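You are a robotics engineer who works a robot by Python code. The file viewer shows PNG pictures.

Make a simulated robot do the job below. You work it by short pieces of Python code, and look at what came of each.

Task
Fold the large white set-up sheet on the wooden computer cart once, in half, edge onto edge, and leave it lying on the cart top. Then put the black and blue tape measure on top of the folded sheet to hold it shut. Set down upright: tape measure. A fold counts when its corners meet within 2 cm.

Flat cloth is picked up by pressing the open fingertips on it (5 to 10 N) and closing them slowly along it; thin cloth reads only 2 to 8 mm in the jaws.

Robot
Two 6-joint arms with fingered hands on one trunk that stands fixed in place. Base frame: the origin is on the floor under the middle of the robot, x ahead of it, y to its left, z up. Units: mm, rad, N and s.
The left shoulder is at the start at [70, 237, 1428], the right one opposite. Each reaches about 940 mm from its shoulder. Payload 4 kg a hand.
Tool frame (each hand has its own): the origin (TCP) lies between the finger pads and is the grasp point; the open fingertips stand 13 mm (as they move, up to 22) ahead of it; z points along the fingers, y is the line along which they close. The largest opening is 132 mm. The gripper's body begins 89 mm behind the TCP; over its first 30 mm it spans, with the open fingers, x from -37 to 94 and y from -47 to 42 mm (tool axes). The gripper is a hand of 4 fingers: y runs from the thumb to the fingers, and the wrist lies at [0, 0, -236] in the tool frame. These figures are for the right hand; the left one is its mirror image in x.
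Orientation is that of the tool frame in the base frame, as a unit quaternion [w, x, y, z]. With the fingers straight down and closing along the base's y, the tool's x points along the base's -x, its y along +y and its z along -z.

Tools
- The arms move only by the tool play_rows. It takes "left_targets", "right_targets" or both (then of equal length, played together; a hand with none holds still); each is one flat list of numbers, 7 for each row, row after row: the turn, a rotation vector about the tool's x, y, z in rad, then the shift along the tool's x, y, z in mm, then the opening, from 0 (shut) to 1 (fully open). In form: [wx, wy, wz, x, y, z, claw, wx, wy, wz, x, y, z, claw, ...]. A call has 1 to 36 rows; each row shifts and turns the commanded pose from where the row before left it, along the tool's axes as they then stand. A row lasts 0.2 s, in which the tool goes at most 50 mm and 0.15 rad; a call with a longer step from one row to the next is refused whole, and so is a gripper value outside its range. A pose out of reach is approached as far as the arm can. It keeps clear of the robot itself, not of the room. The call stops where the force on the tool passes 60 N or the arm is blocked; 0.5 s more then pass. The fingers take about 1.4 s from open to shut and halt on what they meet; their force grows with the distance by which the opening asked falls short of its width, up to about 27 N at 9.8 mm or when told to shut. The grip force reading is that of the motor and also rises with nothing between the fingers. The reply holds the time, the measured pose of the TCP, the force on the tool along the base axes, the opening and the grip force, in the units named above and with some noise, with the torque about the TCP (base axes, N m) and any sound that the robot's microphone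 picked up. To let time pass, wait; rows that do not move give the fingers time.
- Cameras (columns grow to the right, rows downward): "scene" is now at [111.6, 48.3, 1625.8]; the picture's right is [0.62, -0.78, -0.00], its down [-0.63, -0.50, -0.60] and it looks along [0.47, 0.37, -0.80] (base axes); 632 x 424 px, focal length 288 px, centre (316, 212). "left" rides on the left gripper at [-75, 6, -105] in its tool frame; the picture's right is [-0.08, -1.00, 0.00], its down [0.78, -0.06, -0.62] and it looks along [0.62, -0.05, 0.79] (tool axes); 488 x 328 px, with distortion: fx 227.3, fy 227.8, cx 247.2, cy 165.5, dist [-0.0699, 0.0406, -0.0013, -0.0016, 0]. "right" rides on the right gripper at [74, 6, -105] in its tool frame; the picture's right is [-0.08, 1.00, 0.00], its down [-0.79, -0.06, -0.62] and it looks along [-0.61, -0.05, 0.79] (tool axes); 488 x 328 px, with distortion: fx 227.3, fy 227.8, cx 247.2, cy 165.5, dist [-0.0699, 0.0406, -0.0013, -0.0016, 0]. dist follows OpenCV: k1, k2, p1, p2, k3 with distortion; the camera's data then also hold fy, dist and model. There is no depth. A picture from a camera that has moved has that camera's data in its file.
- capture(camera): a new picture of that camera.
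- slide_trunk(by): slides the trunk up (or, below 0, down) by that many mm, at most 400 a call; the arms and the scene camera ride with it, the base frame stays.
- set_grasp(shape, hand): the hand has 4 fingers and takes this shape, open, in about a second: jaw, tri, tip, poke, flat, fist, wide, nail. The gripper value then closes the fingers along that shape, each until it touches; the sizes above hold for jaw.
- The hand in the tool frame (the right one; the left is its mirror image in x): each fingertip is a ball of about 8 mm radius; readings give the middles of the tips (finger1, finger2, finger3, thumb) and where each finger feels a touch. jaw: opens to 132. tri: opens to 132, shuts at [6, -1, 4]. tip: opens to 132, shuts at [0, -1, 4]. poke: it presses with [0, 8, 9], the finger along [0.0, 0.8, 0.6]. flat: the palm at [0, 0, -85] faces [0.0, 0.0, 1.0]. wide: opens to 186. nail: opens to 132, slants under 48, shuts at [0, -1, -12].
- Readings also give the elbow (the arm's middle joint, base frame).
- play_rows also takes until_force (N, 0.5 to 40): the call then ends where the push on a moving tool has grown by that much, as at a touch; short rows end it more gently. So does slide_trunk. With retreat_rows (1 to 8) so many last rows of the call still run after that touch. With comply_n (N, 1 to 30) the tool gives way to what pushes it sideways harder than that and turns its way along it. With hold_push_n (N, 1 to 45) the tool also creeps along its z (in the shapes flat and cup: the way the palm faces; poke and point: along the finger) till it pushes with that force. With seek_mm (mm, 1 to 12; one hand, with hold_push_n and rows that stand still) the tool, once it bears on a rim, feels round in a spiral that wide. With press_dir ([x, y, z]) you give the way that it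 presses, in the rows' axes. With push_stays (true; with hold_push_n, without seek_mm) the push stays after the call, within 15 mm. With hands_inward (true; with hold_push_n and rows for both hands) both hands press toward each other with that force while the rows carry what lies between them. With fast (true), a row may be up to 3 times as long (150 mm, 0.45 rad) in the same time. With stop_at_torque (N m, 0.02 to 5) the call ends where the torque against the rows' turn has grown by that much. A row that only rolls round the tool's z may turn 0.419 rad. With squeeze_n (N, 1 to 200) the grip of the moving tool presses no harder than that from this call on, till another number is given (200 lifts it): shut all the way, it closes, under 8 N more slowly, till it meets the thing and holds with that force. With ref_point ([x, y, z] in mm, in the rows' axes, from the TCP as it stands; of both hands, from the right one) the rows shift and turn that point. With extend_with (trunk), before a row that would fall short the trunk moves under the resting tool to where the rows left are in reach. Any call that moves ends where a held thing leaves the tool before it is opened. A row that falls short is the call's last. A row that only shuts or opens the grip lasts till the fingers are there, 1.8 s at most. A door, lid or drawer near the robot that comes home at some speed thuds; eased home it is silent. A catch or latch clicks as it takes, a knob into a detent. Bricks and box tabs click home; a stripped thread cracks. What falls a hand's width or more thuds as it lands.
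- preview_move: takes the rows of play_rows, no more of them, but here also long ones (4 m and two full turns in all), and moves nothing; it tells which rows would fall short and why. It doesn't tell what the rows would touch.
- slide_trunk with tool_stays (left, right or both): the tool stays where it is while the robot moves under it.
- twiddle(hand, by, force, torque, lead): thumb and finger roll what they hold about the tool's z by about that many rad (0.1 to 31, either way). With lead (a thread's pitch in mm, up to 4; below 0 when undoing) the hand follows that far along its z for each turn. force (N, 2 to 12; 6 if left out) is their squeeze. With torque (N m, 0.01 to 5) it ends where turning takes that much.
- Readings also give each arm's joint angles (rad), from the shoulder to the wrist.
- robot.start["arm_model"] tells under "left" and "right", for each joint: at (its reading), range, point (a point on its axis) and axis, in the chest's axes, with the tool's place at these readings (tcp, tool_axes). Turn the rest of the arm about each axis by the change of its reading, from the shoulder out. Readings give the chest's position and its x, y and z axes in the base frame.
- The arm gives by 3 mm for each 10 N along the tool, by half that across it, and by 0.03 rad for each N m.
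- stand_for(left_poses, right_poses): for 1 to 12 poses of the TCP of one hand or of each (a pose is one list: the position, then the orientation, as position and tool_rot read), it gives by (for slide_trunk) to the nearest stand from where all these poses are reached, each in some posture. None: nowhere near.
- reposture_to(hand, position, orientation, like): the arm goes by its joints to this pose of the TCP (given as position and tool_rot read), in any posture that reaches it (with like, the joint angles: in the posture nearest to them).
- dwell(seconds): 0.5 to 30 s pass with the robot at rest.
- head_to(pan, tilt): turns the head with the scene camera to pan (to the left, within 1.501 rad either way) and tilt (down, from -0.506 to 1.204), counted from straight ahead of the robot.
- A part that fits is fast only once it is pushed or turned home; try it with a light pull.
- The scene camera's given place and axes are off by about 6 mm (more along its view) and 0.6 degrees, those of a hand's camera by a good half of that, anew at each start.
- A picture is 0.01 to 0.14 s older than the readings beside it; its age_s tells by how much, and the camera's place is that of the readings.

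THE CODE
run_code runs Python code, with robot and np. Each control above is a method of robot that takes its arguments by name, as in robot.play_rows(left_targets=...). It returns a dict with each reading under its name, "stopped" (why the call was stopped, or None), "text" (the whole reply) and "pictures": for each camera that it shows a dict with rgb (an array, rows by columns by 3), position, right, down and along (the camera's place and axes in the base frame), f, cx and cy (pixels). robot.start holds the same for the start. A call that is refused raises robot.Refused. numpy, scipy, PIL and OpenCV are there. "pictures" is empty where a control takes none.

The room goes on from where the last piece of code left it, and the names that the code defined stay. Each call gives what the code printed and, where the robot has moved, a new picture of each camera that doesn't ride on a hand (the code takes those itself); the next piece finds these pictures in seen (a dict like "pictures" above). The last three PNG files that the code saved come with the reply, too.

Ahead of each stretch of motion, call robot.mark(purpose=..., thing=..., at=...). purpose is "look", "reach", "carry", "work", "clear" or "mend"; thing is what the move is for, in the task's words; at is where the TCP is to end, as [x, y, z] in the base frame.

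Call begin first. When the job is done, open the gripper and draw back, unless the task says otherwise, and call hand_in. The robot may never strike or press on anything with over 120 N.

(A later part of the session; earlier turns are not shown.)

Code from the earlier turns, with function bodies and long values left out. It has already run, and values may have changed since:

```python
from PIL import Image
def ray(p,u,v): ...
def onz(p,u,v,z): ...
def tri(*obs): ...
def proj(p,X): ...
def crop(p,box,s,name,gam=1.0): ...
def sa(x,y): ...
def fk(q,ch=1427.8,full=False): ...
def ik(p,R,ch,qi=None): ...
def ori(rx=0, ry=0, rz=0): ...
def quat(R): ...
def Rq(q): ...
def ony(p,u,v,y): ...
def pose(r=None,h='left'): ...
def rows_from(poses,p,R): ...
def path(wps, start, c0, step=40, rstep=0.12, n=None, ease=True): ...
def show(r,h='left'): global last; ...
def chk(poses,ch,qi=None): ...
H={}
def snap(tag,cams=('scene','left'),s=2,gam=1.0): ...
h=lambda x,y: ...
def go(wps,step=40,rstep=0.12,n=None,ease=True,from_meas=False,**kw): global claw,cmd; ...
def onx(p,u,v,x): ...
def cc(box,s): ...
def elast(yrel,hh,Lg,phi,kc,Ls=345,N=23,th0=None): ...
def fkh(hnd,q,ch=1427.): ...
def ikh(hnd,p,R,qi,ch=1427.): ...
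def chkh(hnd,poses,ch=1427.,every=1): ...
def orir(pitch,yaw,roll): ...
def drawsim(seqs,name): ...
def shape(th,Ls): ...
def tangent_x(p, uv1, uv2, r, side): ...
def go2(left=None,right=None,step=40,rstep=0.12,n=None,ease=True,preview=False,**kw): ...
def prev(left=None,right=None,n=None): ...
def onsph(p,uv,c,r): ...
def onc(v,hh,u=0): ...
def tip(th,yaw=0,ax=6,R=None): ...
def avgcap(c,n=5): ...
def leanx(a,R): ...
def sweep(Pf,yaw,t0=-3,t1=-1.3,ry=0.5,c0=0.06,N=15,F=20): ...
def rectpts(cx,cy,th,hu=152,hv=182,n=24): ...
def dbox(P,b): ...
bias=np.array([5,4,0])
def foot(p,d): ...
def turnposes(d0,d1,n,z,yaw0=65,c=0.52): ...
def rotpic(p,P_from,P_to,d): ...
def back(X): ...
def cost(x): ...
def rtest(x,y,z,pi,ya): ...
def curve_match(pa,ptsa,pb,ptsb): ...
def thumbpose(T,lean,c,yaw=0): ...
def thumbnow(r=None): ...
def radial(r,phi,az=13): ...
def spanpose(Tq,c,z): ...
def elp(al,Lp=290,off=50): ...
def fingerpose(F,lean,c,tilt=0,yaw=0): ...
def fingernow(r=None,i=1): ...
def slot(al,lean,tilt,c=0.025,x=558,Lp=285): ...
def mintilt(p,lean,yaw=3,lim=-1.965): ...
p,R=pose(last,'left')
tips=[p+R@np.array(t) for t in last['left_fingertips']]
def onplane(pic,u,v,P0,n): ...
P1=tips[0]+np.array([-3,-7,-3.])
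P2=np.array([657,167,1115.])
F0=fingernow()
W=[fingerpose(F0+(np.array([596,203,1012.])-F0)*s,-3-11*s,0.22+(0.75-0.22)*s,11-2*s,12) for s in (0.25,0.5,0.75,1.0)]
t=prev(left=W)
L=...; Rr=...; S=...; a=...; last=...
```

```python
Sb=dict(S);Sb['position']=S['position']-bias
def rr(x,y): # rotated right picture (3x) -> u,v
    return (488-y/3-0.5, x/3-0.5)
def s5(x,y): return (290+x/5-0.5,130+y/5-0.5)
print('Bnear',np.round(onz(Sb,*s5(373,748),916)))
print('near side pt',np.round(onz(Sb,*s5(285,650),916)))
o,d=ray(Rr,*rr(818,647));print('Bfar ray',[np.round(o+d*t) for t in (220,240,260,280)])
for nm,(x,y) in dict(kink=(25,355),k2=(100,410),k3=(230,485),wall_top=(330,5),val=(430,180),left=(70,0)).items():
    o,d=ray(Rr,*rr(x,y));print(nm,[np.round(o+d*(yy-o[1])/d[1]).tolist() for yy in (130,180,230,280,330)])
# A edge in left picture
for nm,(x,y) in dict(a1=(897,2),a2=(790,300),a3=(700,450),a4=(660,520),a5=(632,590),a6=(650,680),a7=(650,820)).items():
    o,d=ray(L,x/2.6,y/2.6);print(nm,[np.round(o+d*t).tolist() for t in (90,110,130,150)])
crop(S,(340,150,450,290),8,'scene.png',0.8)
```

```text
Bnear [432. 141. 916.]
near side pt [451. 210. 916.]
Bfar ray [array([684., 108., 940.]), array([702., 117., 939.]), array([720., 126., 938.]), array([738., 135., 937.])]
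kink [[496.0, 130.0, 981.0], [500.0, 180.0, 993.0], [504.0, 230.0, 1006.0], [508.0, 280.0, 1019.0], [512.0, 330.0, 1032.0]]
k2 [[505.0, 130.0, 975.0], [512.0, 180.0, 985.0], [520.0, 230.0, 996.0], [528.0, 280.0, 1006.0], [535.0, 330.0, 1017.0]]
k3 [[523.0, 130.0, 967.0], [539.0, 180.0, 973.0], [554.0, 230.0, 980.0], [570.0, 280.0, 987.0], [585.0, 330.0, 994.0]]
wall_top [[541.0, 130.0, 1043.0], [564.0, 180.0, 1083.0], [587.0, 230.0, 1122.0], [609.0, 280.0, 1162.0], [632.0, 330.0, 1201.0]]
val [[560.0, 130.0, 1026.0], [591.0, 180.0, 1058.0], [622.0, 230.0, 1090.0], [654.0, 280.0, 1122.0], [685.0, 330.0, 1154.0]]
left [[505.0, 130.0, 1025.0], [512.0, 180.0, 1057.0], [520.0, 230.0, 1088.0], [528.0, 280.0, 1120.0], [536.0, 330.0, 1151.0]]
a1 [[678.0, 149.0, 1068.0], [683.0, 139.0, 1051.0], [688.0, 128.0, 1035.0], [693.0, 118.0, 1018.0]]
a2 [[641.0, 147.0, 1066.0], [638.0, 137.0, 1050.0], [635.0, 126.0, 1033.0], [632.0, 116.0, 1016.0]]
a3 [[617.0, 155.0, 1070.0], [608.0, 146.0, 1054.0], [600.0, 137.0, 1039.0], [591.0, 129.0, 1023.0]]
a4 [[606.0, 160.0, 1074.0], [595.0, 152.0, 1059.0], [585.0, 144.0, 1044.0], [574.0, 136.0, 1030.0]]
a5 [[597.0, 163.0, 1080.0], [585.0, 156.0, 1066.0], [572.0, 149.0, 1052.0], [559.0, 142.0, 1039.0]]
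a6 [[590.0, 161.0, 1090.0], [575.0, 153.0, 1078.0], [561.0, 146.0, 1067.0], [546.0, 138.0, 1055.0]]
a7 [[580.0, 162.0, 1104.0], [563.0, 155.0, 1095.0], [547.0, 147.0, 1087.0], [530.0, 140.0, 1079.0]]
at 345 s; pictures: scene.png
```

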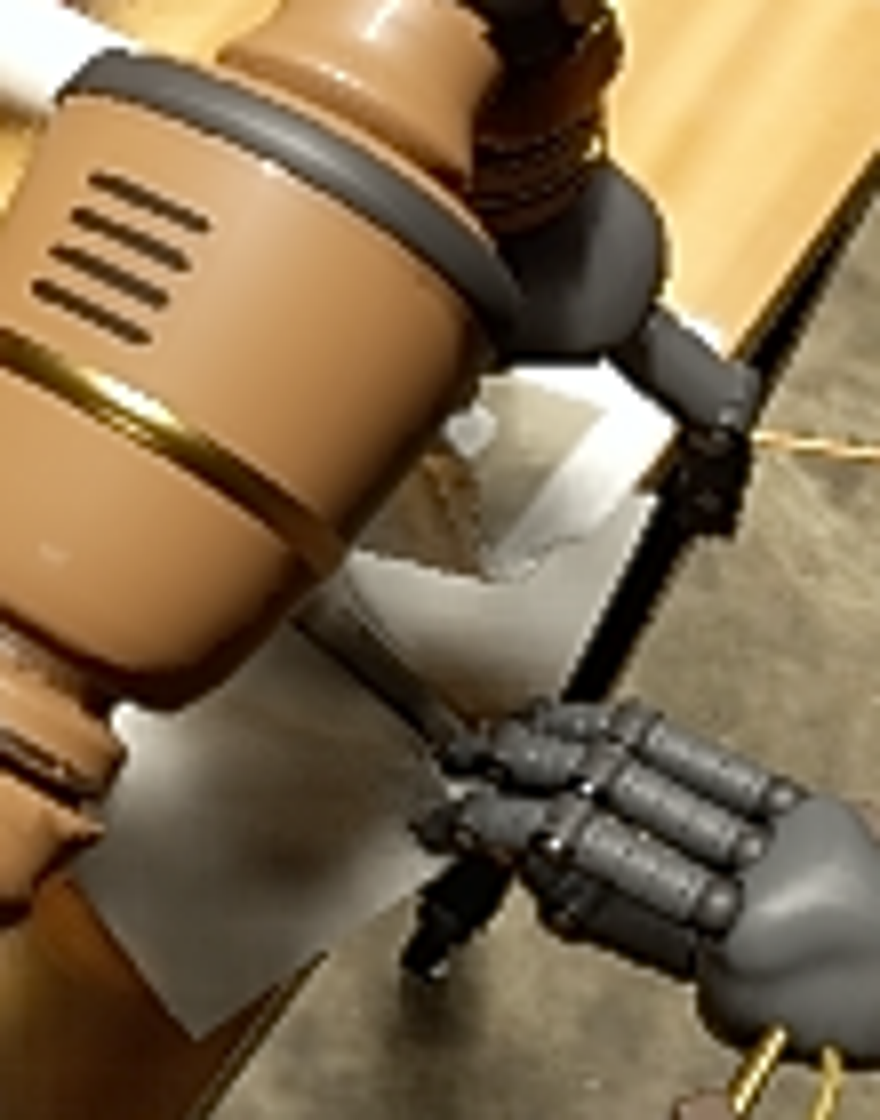

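```python
F0=fingernow()
W=[fingerpose(F0+(np.array([602,184,995.])-F0)*s,-14-24*s,0.75,9-9*s,12+33*s) for s in (0.25,0.5,0.75,1.0)]
print([np.round(w[0]) for w in W])
t=prev(left=W);print(t)
def look(tag,box=(290,130,470,320),g=0.9,gl=0.6):
    global S,L,Rr,Sb
    S=avgcap('scene',4);L=avgcap('left',3);Rr=avgcap('right',3)
    Sb=dict(S);Sb['position']=S['position']-bias
    H[tag+'s']=S;H[tag+'l']=L;H[tag+'r']=Rr
    crop(S,box,5,'scene.png',g)
    crop(L,(0,0,488,328),2.6,'left.png',gl)
    a=(255*(Rr['rgb']/255.)**0.7).astype(np.uint8)
    Image.fromarray(a).rotate(90,expand=True).resize((328*3,488*3),Image.BICUBIC).save('r_rot.png')
if 'every row is in reach' in t:
    robot.mark(purpose='work',thing='set-up sheet',at=[float(x) for x in W[-1][0]])
    last=go2(left=W,n=10)
    print(np.round(fingernow()),np.round(thumbnow()),last['left_elbow'])
    look('c3_2')
```

```text
[array([ 615.,  149., 1032.]), array([ 622.,  150., 1033.]), array([ 628.,  152., 1034.]), array([ 632.,  154., 1034.])]
5 rows: every row is in reach
t 347.0 stopped None
  position [629.6, 154.1, 1036.4]
  tool_rot [0.121, -0.358, 0.875, -0.303]
  wrist_force [-1.0, -0.1, 0.2]
  wrist_torque [-0.03, 0.01, 0.03]
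  finger_gap 100.0
  grip_force 0.2
  fingertips [[-23.2, 57.0, 6.6], [-0.4, 56.7, 6.0], [23.5, 57.6, 4.9], [-0.3, -59.8, 3.5]]
  joint angles [0.312, 0.07, 0.0, 1.724, 0.529, -1.538, 2.463]
  chest [0.4, 0.2, 1425.6]
  > left joints allow a turn about the tool's z of: [5.411, -0.524]
[601. 183. 997.] [ 664.  119. 1071.] [209.5, 261.9, 1094.6]
at 348 s; pictures: scene, scene.png, left.png, r_rot.png
```

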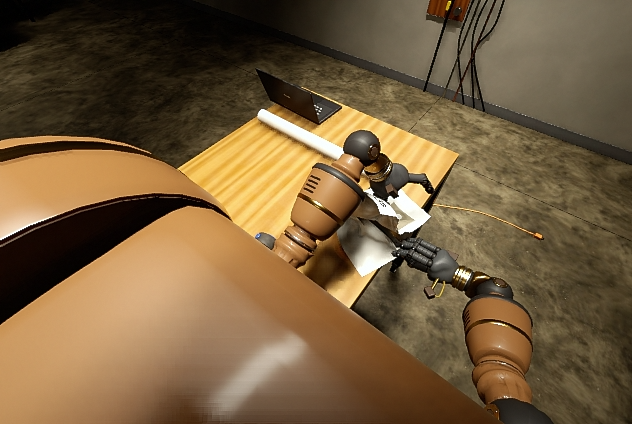

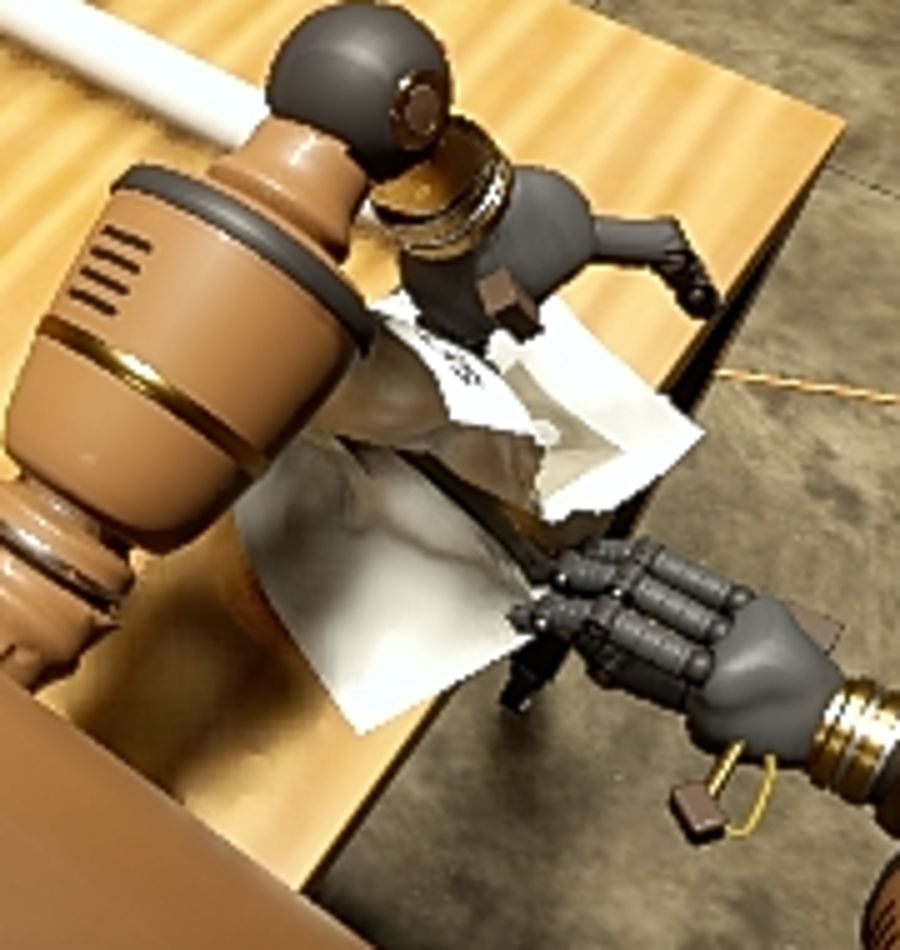

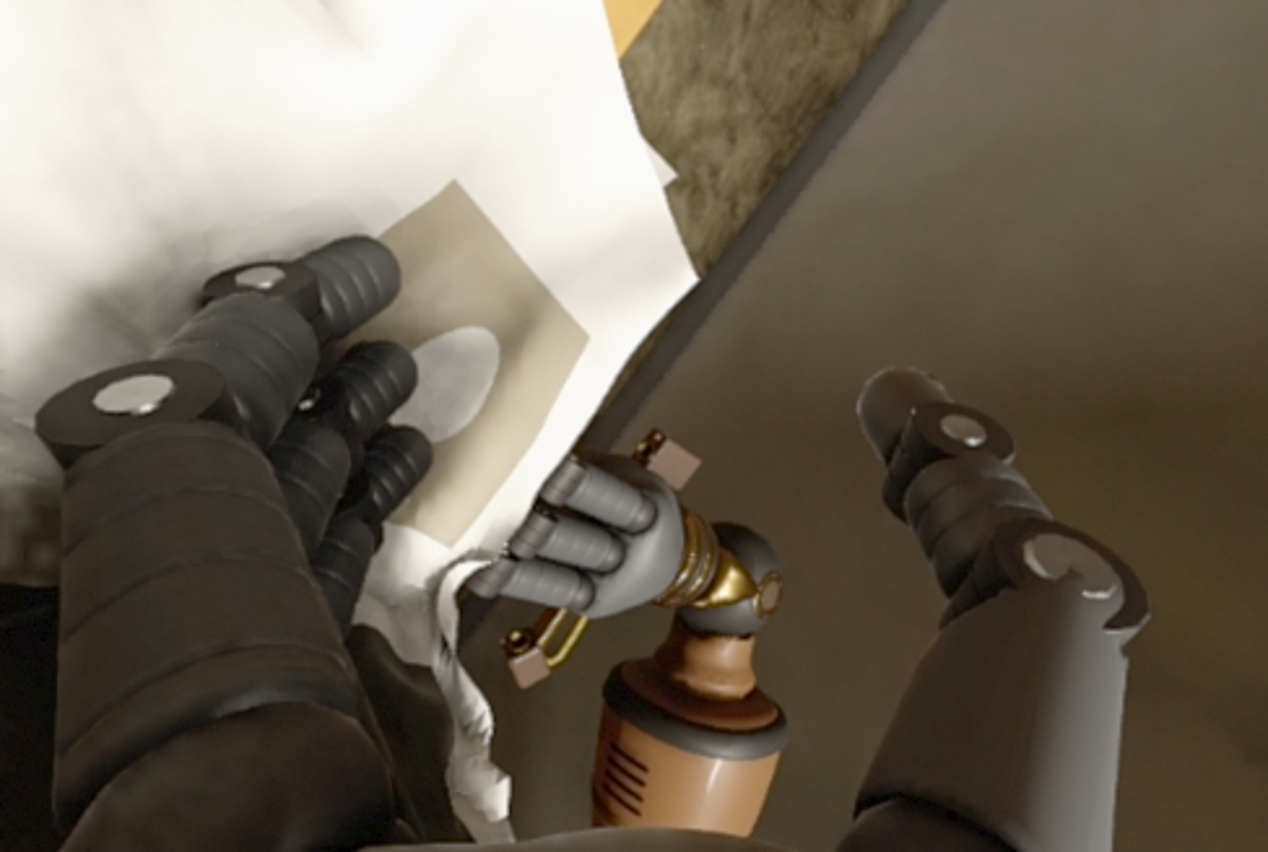

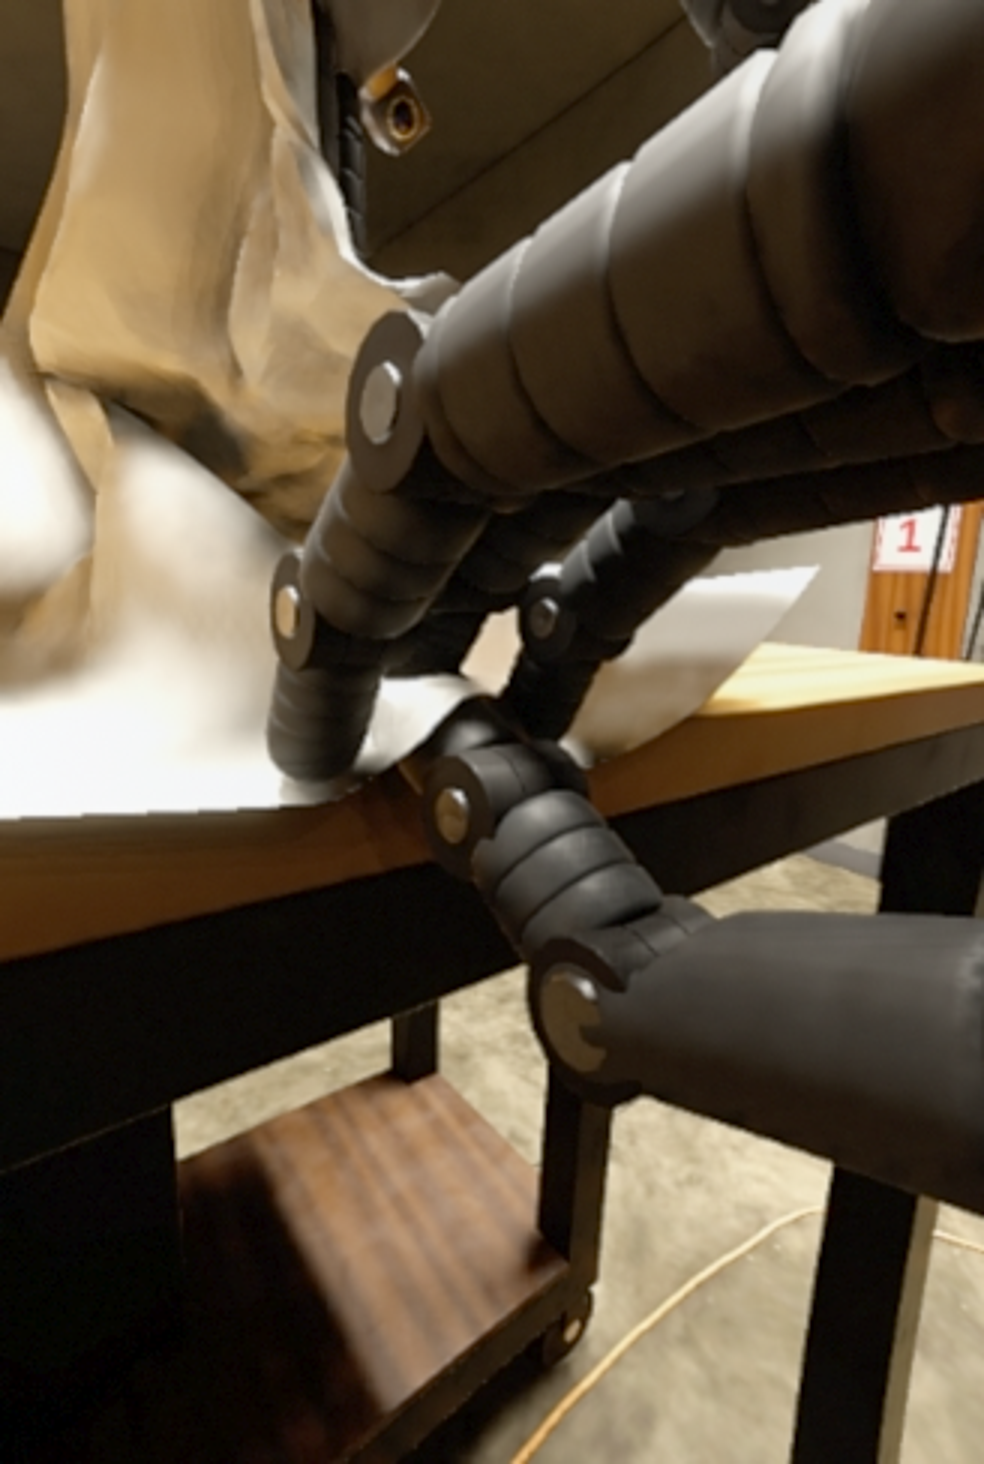

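```python
S=avgcap('scene',10);Sb=dict(S);Sb['position']=S['position']-bias
crop(S,(330,175,440,285),10,'scene.png',0.8)
def l26(x,y): return (x/2.6-0.5,y/2.6-0.5)
print('Afar',tri((Sb,*s5(706,432)),(L,*l26(700,279))))
print('Bfar',tri((Rr,*rr(819,566)),(L,*l26(679,177))))
print('rect corner',tri((Sb,*s5(625,450)),(L,*l26(590,337))))
print('valley',tri((Sb,*s5(545,518)),(Rr,*rr(362,270))))
print('Bnear',np.round(onz(Sb,*s5(362,736),916)))
print('kink',tri((Sb,*s5(340,437)),(Rr,*rr(40,372))))
print('wall edge top',tri((Sb,*s5(535,437)),(Rr,*rr(290,60))))
```

```text
Afar (array([679.42,  89.3 , 972.9 ]), [np.float64(3.360077418492002), np.float64(3.360077418491847)])
Bfar (array([697.45, 117.04, 962.59]), [np.float64(2.7476752099614097), np.float64(2.7476752099615704)])
rect corner (array([638.12, 119.34, 976.07]), [np.float64(2.9796959529863964), np.float64(2.979695952986409)])
valley (array([ 549.95,  127.6 , 1007.44]), [np.float64(1.4619357677350613), np.float64(1.4619357677352087)])
Bnear [435. 149. 916.]
kink (array([ 517.39,  236.74, 1009.75]), [np.float64(8.878922924235116), np.float64(8.878922924235464)])
wall edge top (array([ 550.75,  150.5 , 1053.9 ]), [np.float64(6.231153263929643), np.float64(6.231153263929654)])
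at 348 s; pictures: scene.png
```

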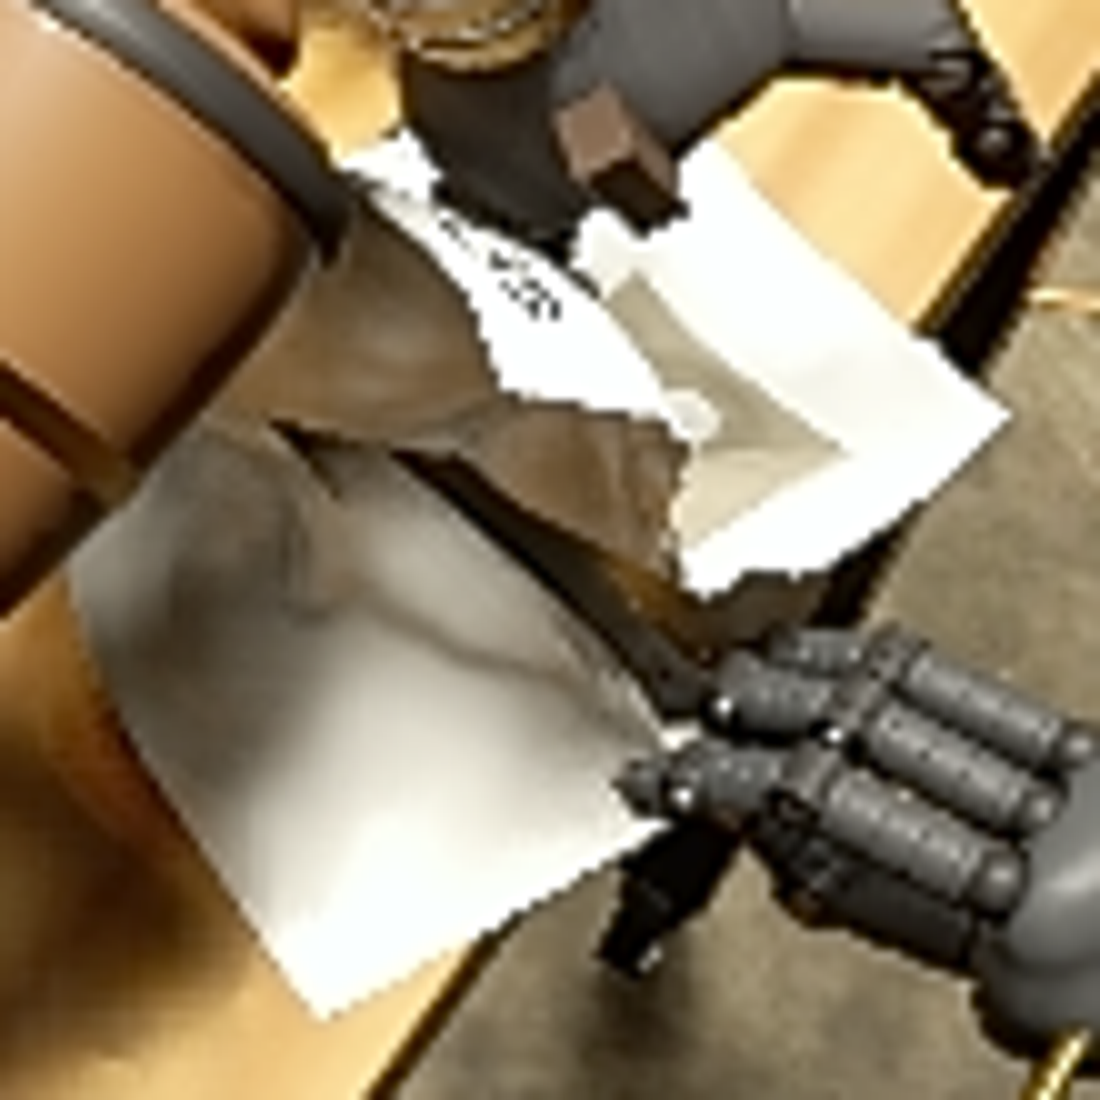

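```python
ks=[k for k in H if k.startswith('c2_') and k.endswith('s')]
print(ks[-14:])
sel=ks[-9:]+['c3_0s','c3_1s','c3_2s']
from PIL import ImageDraw
tiles=[]
for k in sel:
    a=(255*(H[k]['rgb']/255.)**1.1).astype(np.uint8)
    im=Image.fromarray(a).crop((270,130,450,300)).resize((450,425),Image.BICUBIC);ImageDraw.Draw(im).text((5,5),k,fill=(255,0,0));tiles.append(im)
M=Image.new('RGB',(450*4,425*3))
for i,t in enumerate(tiles): M.paste(t,(450*(i%4),425*(i//4)))
M.save('m.png')
kr=[k for k in H if k.startswith('c2_') and k.endswith('r')][-6:]
tiles=[]
for k in kr:
    a=(255*(H[k]['rgb']/255.)**0.7).astype(np.uint8)
    im=Image.fromarray(a).rotate(90,expand=True).crop((0,0,328,330)).resize((590,594),Image.BICUBIC);ImageDraw.Draw(im).text((5,5),k,fill=(255,0,0));tiles.append(im)
M=Image.new('RGB',(590*3,594*2))
for i,t in enumerate(tiles): M.paste(t,(590*(i%3),594*(i//3)))
M.save('m2.png')
```

```text
['c2_26s', 'c2_27s', 'c2_28s', 'c2_29s', 'c2_30s', 'c2_31s', 'c2_32s', 'c2_33s', 'c2_35s', 'c2_36s', 'c2_37s', 'c2_38s', 'c2_39s', 'c2_40s']
at 348 s; pictures: m.png, m2.png
```

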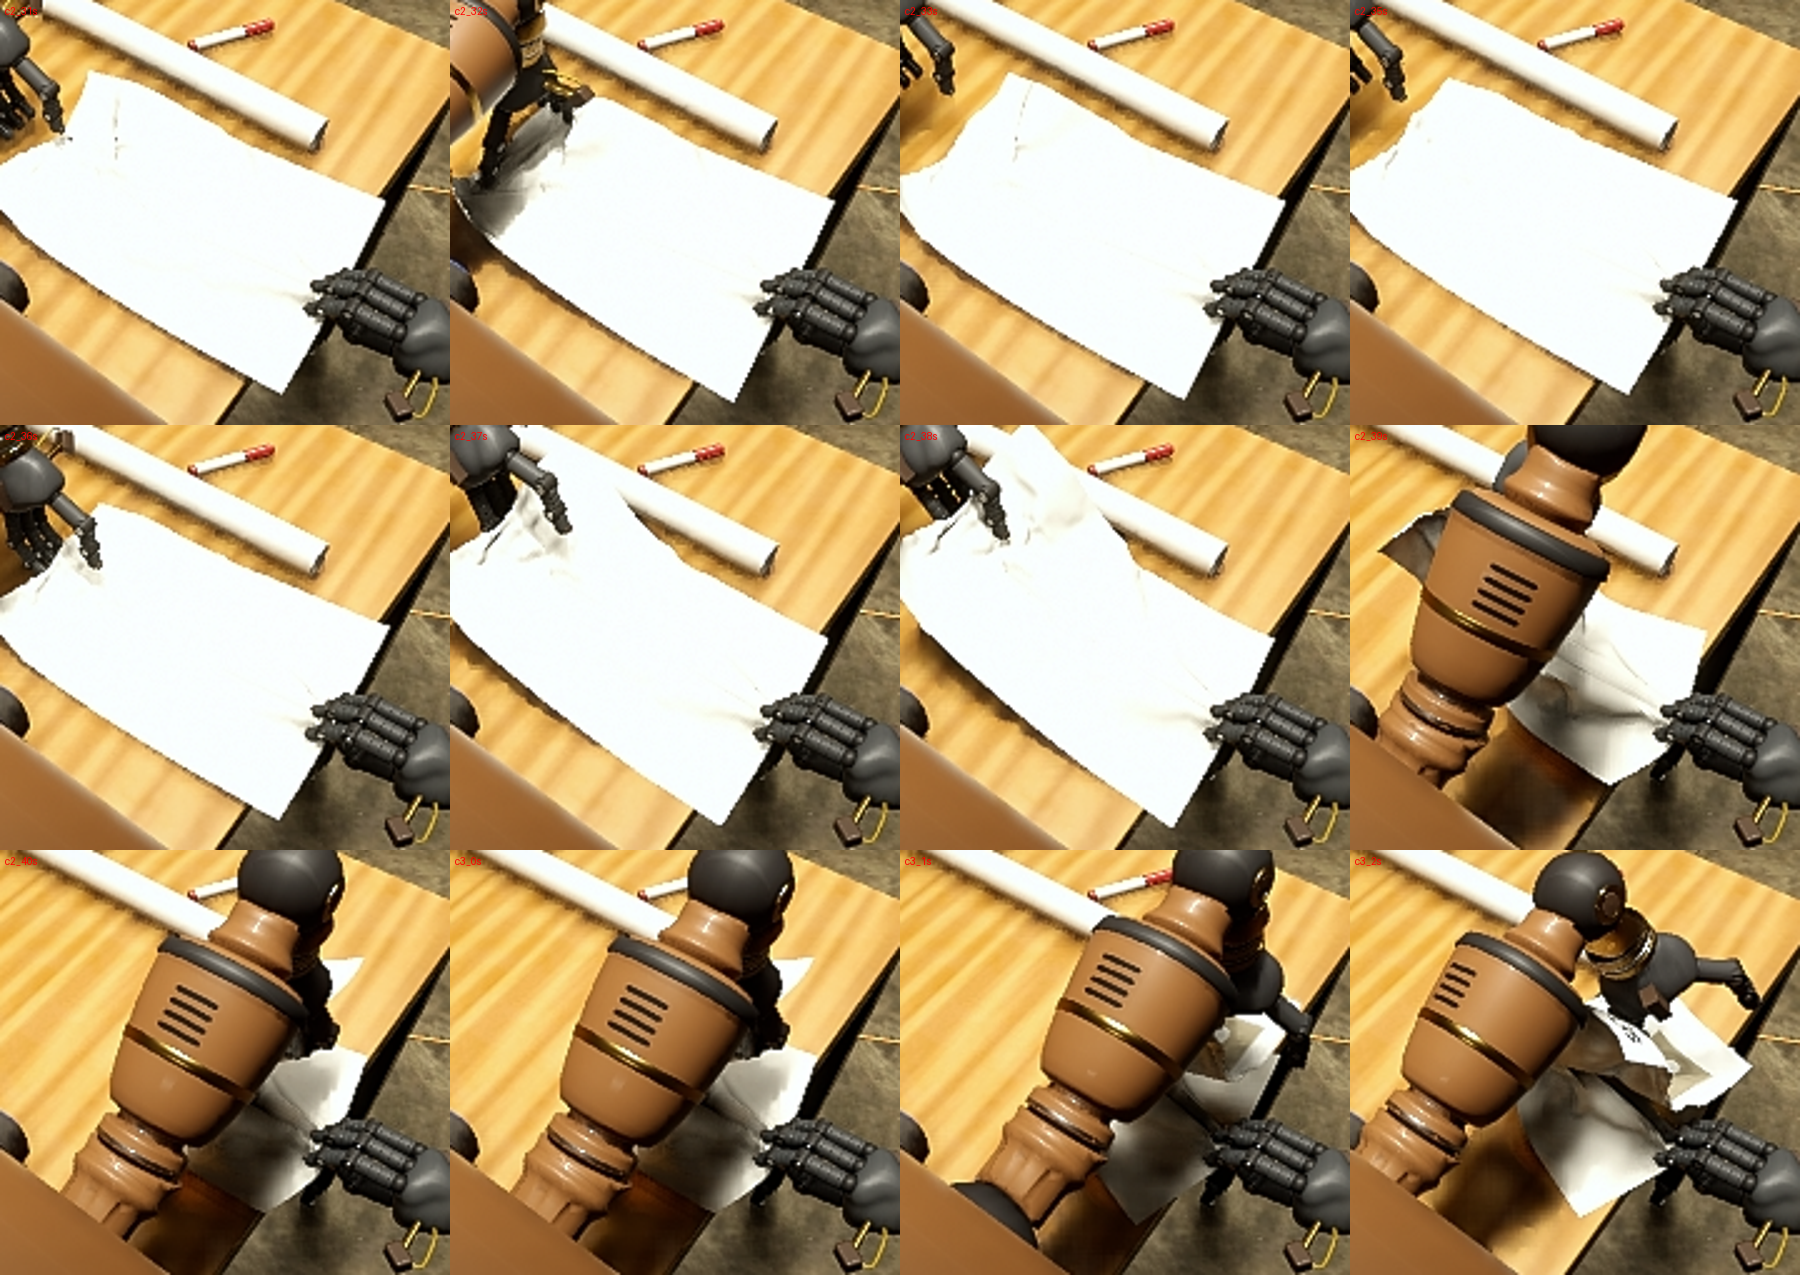

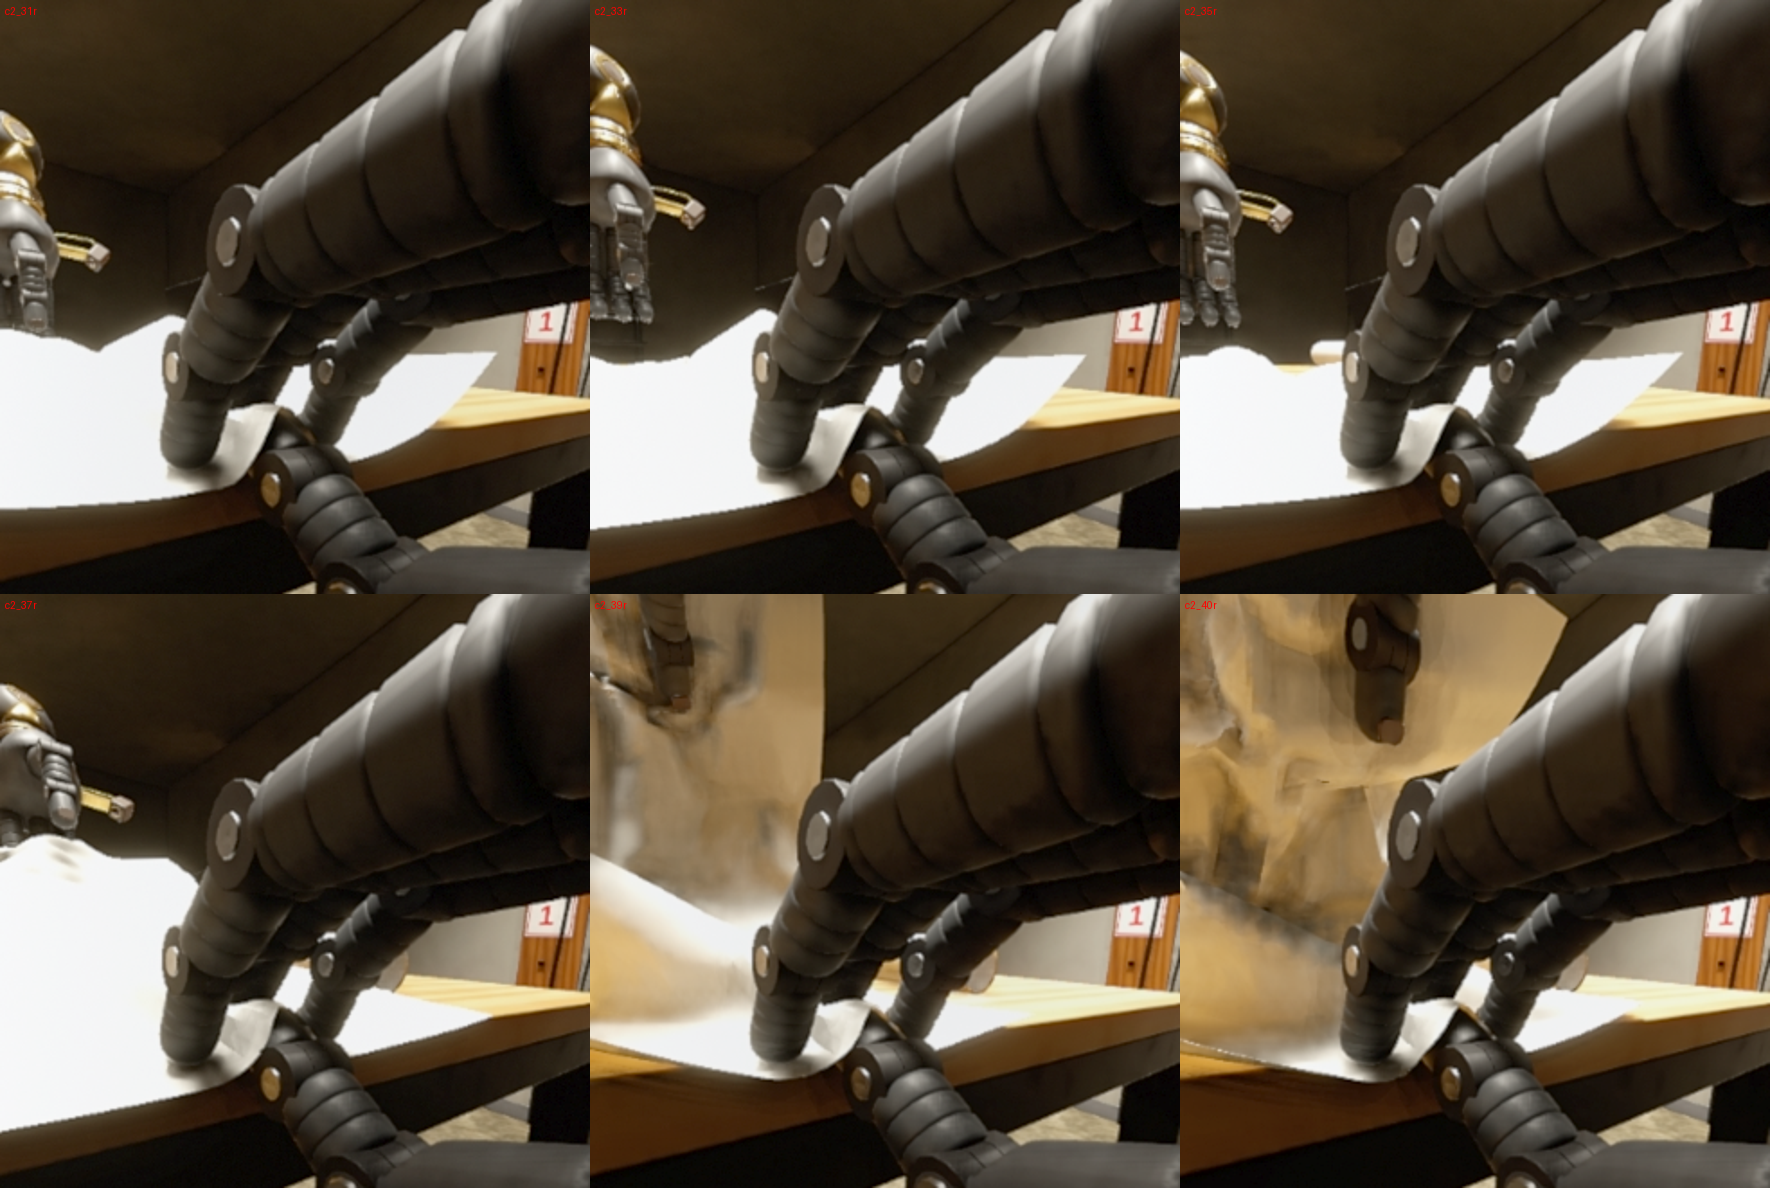

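```python
F0=fingernow()
W=[]
for s in (0.2,0.4,0.6,0.8,1.0):
    W.append(fingerpose(F0+(np.array([606,184,962.])-F0)*np.array([s,s,s**1.5]),-38+36*s,0.75-0.55*min(1,s*1.15),0,45+31*s))
for w in W: print(np.round(w[0]),np.round(w[0]+w[1]@np.array([0,-(9.5+66*w[2]),4.0])))
t=prev(left=W);print(t)
if 'every row is in reach' in t:
    robot.mark(purpose='work',thing='set-up sheet',at=[float(x) for x in W[-1][0]])
    last=go2(left=W,n=13)
    print(np.round(fingernow()),np.round(thumbnow()),last['left_elbow'])
    look('c3_3')
```

```text
[ 633.  159. 1023.] [ 668.  130. 1046.]
[ 633.  165. 1009.] [ 667.  143. 1022.]
[631. 171. 995.] [ 661.  156. 1000.]
[627. 176. 981.] [651. 167. 981.]
[626. 179. 968.] [649. 173. 965.]
6 rows: every row is in reach
t 350.9 stopped None
  position [625.4, 180.6, 968.0]
  tool_rot [0.01, -0.612, 0.79, -0.017]
  wrist_force [-0.3, -0.4, 0.8]
  wrist_torque [0.02, -0.01, 0.03]
  finger_gap 26.3
  grip_force 0.0
  fingertips [[-23.2, 20.5, 5.0], [-0.1, 21.2, 4.8], [23.5, 22.0, 6.2], [0.1, -20.6, 2.7]]
  joint angles [0.539, -0.115, 0.0, 1.316, -0.089, -1.82, 2.922]
  chest [0.0, 0.3, 1425.6]
  > left joints allow a turn about the tool's z of: [5.934, 0.0]
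[605. 186. 962.] [645. 175. 966.] [280.7, 196.2, 1137.7]
at 353 s; pictures: scene, scene.png, left.png, r_rot.png
```

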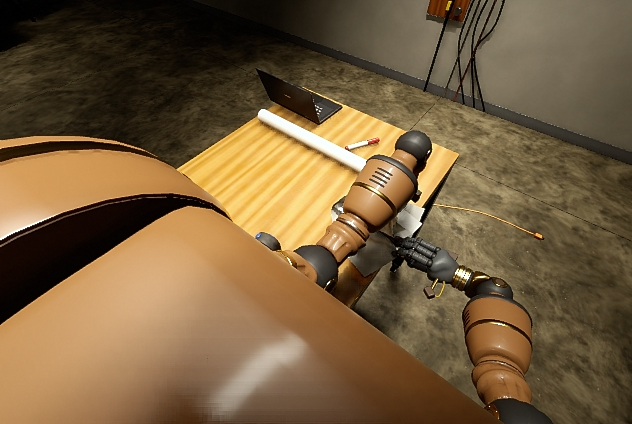

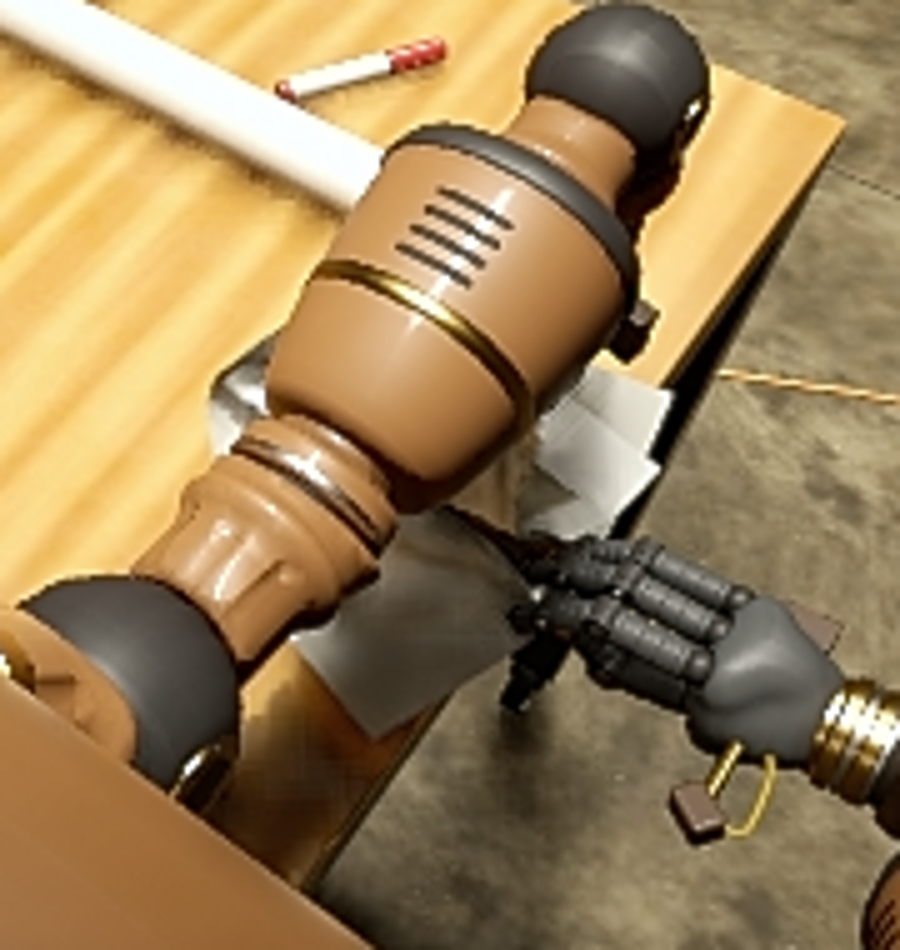

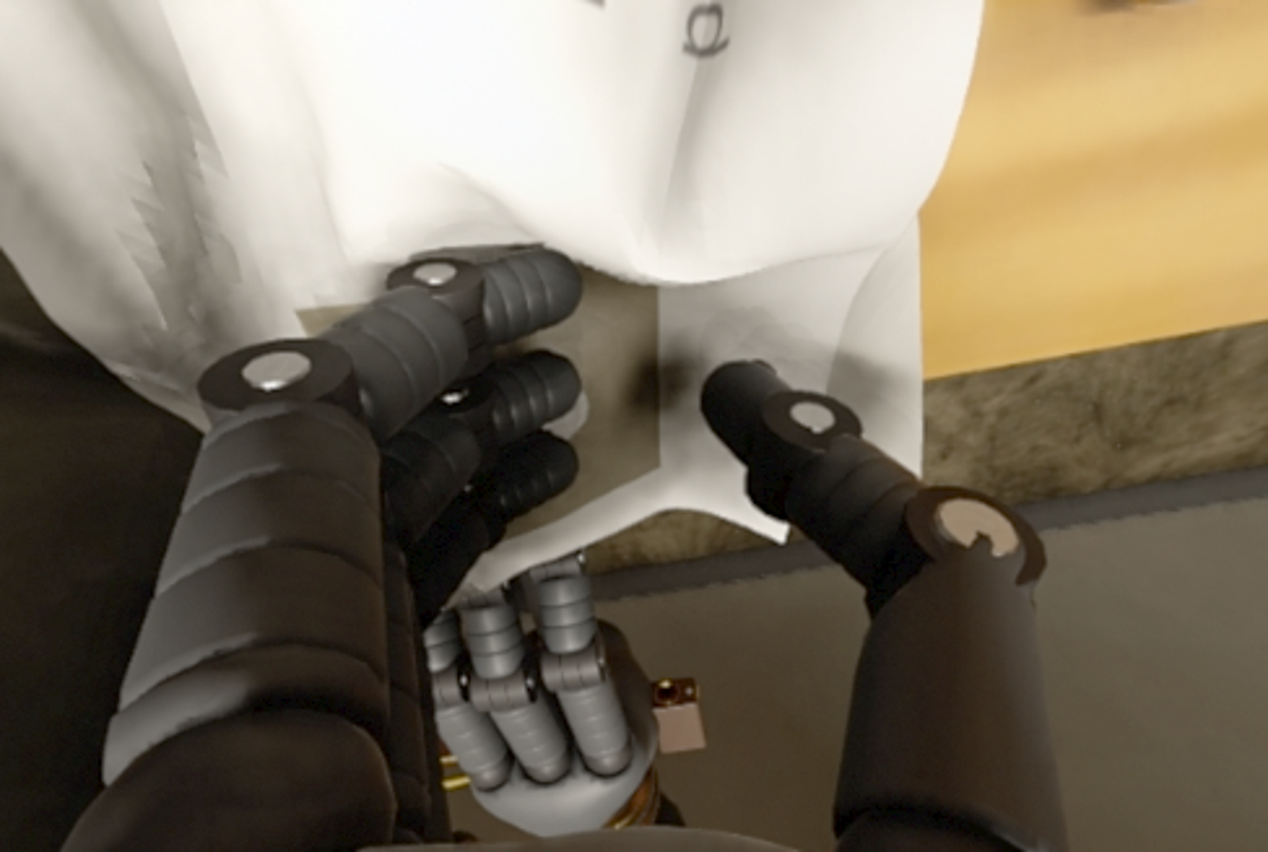

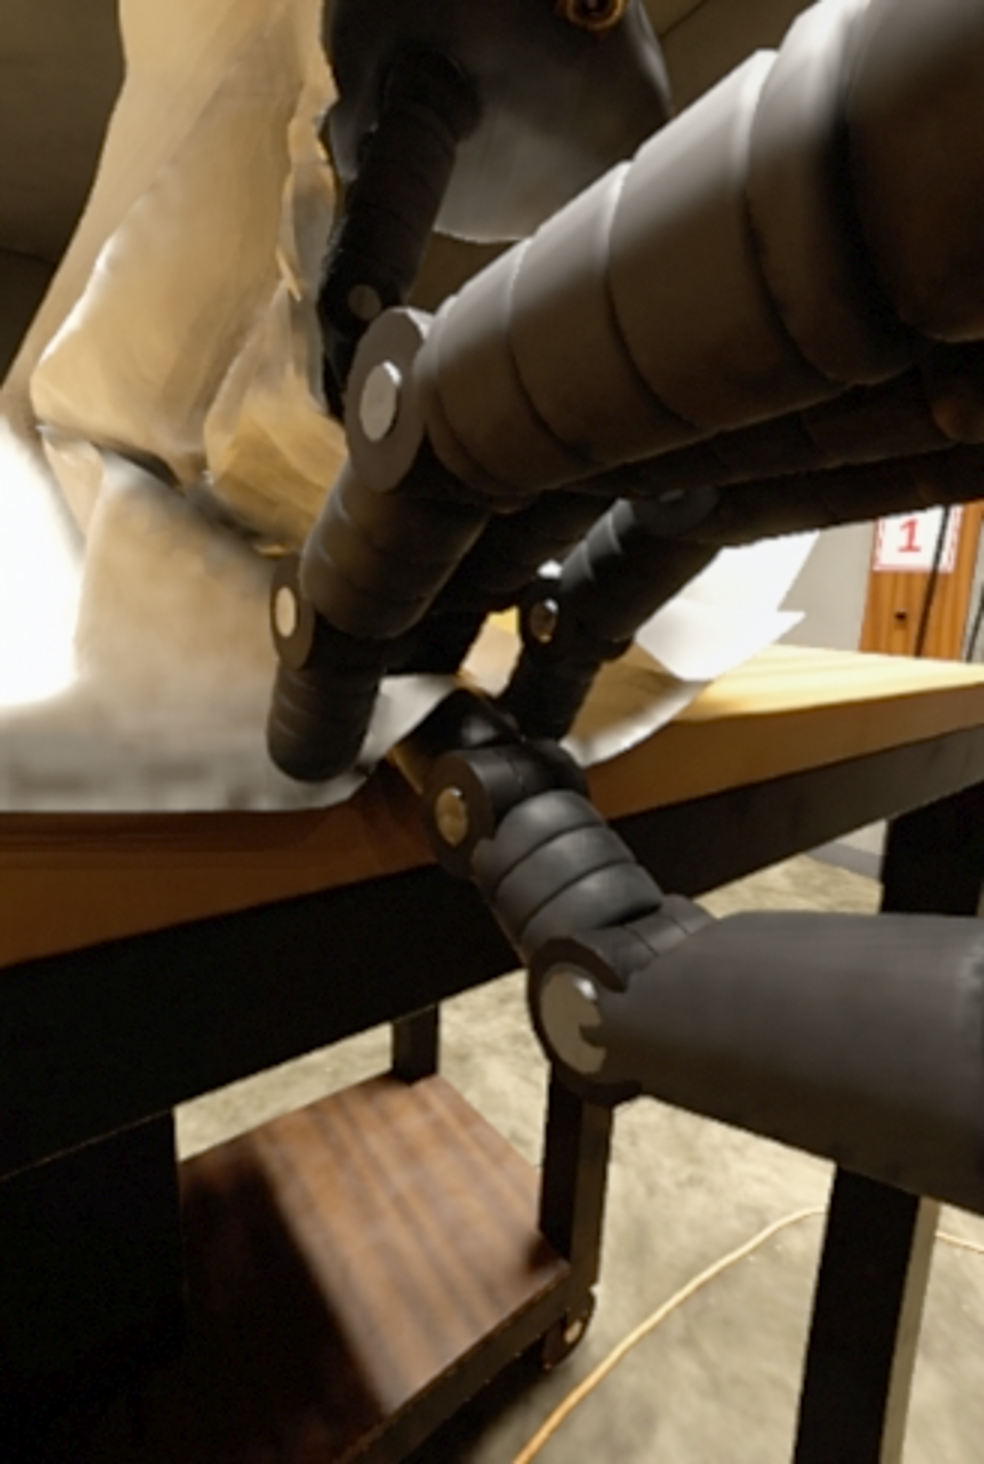

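```python
print('Afar',tri((Sb,*s5(660,466)),(L,*l26(787,543)),(Rr,*rr(803,614))))
print('Bfar',tri((Sb,*s5(671,391)),(Rr,*rr(820,530))))
print('rect corner',tri((Sb,*s5(590,490)),(L,*l26(661,466))))
print('A dip',tri((Rr,*rr(685,679)),(L,*l26(680,510))))
print('Bnear',np.round(onz(Sb,*s5(372,740),916)))
for nm,(x,y) in dict(b1=(920,215),b2=(922,475),t1=(985,2),t2=(945,160),t3=(860,290),t4=(828,390)).items():
    o,d=ray(L,*l26(x,y));print(nm,[np.round(o+d*(z-o[2])/d[2]).tolist() for z in (930,950,970,990)])
print('loop bulge',[np.round(onz(Sb,*s5(210,400),z)).tolist() for z in (930,960,990,1020)])
print(np.round(L['position']))
```

```text
Afar (array([661.31, 100.93, 948.87]), [np.float64(3.0186952899232513), np.float64(2.904726134376525), np.float64(0.4065512474985145)])
Bfar (array([696.59, 116.68, 974.17]), [np.float64(0.14933885442541475), np.float64(0.14933885442549136)])
rect corner (array([627.61, 128.51, 937.78]), [np.float64(5.991568727216998), np.float64(5.991568727216978)])
A dip (array([625.92, 109.63, 932.08]), [np.float64(1.0438235191151064), np.float64(1.0438235191151546)])
Bnear [436. 144. 916.]
b1 [[698.0, 195.0, 930.0], [689.0, 203.0, 950.0], [680.0, 211.0, 970.0], [671.0, 220.0, 990.0]]
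b2 [[709.0, 105.0, 930.0], [698.0, 126.0, 950.0], [688.0, 147.0, 970.0], [677.0, 168.0, 990.0]]
t1 [[707.0, 236.0, 930.0], [696.0, 238.0, 950.0], [686.0, 241.0, 970.0], [676.0, 243.0, 990.0]]
t2 [[703.0, 207.0, 930.0], [693.0, 213.0, 950.0], [683.0, 220.0, 970.0], [674.0, 227.0, 990.0]]
t3 [[684.0, 177.0, 930.0], [677.0, 188.0, 950.0], [670.0, 199.0, 970.0], [663.0, 210.0, 990.0]]
t4 [[676.0, 146.0, 930.0], [670.0, 162.0, 950.0], [664.0, 177.0, 970.0], [658.0, 192.0, 990.0]]
loop bulge [[556.0, 339.0, 930.0], [536.0, 326.0, 960.0], [517.0, 314.0, 990.0], [498.0, 301.0, 1020.0]]
[ 634.  253. 1070.]
at 353 s; pictures: none, as the robot has not moved
```

```python
Rw=ori(1,0,75)
W=[(np.array([640,187,952.]),ori(-0.5,0,75.5),0.2),(np.array([652,192,938.]),Rw,0.2)]
print(prev(left=W))
robot.mark(purpose='work',thing='set-up sheet',at=[652,192,929])
last=go2(left=W,n=6)
last=go2(left=[(np.array([655,193,925.]),Rw,0.2)],n=5,ease=False,until_force=3)
print(np.round(fingernow()),np.round(thumbnow()))
look('c3_4')
```

```text
1 rows: every row is in reach
t 354.2 stopped None
  position [649.4, 192.7, 938.9]
  tool_rot [-0.006, -0.608, 0.794, 0.004]
  wrist_force [-1.7, -1.0, 1.3]
  wrist_torque [0.03, 0.01, 0.06]
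  finger_gap 27.9
  grip_force 0.0
  fingertips [[-23.3, 22.0, 4.5], [-0.1, 21.2, 4.8], [23.4, 21.0, 3.9], [0.2, -22.4, 2.9]]
  joint angles [0.651, -0.08, 0.0, 1.051, -0.063, -1.717, 2.916]
  chest [-1.0, 0.5, 1427.0]
  > left joints allow a turn about the tool's z of: [5.934, 0.0]
t 355.9 stopped stopped in row 4 (left hand): the force on the tool changed by as much as was asked; the commanded pose now lies on the row's line, as far along as the tool got
  position [650.3, 192.1, 934.9]
  tool_rot [-0.006, -0.608, 0.794, 0.004]
  wrist_force [-0.2, 0.0, 0.6]
  wrist_torque [0.02, -0.06, 0.03]
  finger_gap 25.9
  grip_force 0.1
  fingertips [[-23.2, 19.8, 4.7], [-0.1, 21.2, 4.8], [23.4, 21.0, 3.9], [-0.4, -22.7, 3.7]]
  joint angles [0.654, -0.08, 0.0, 1.031, -0.063, -1.702, 2.916]
  chest [0.3, 0.6, 1427.8]
  > left joints allow a turn about the tool's z of: [5.934, 0.0]
  > stopped in row 4 (left hand): the force on the tool changed by as much as was asked; the commanded pose now lies on the row's line, as far along as the tool got
[630. 198. 930.] [672. 187. 931.]
at 360 s; pictures: scene, scene.png, left.png, r_rot.png
```

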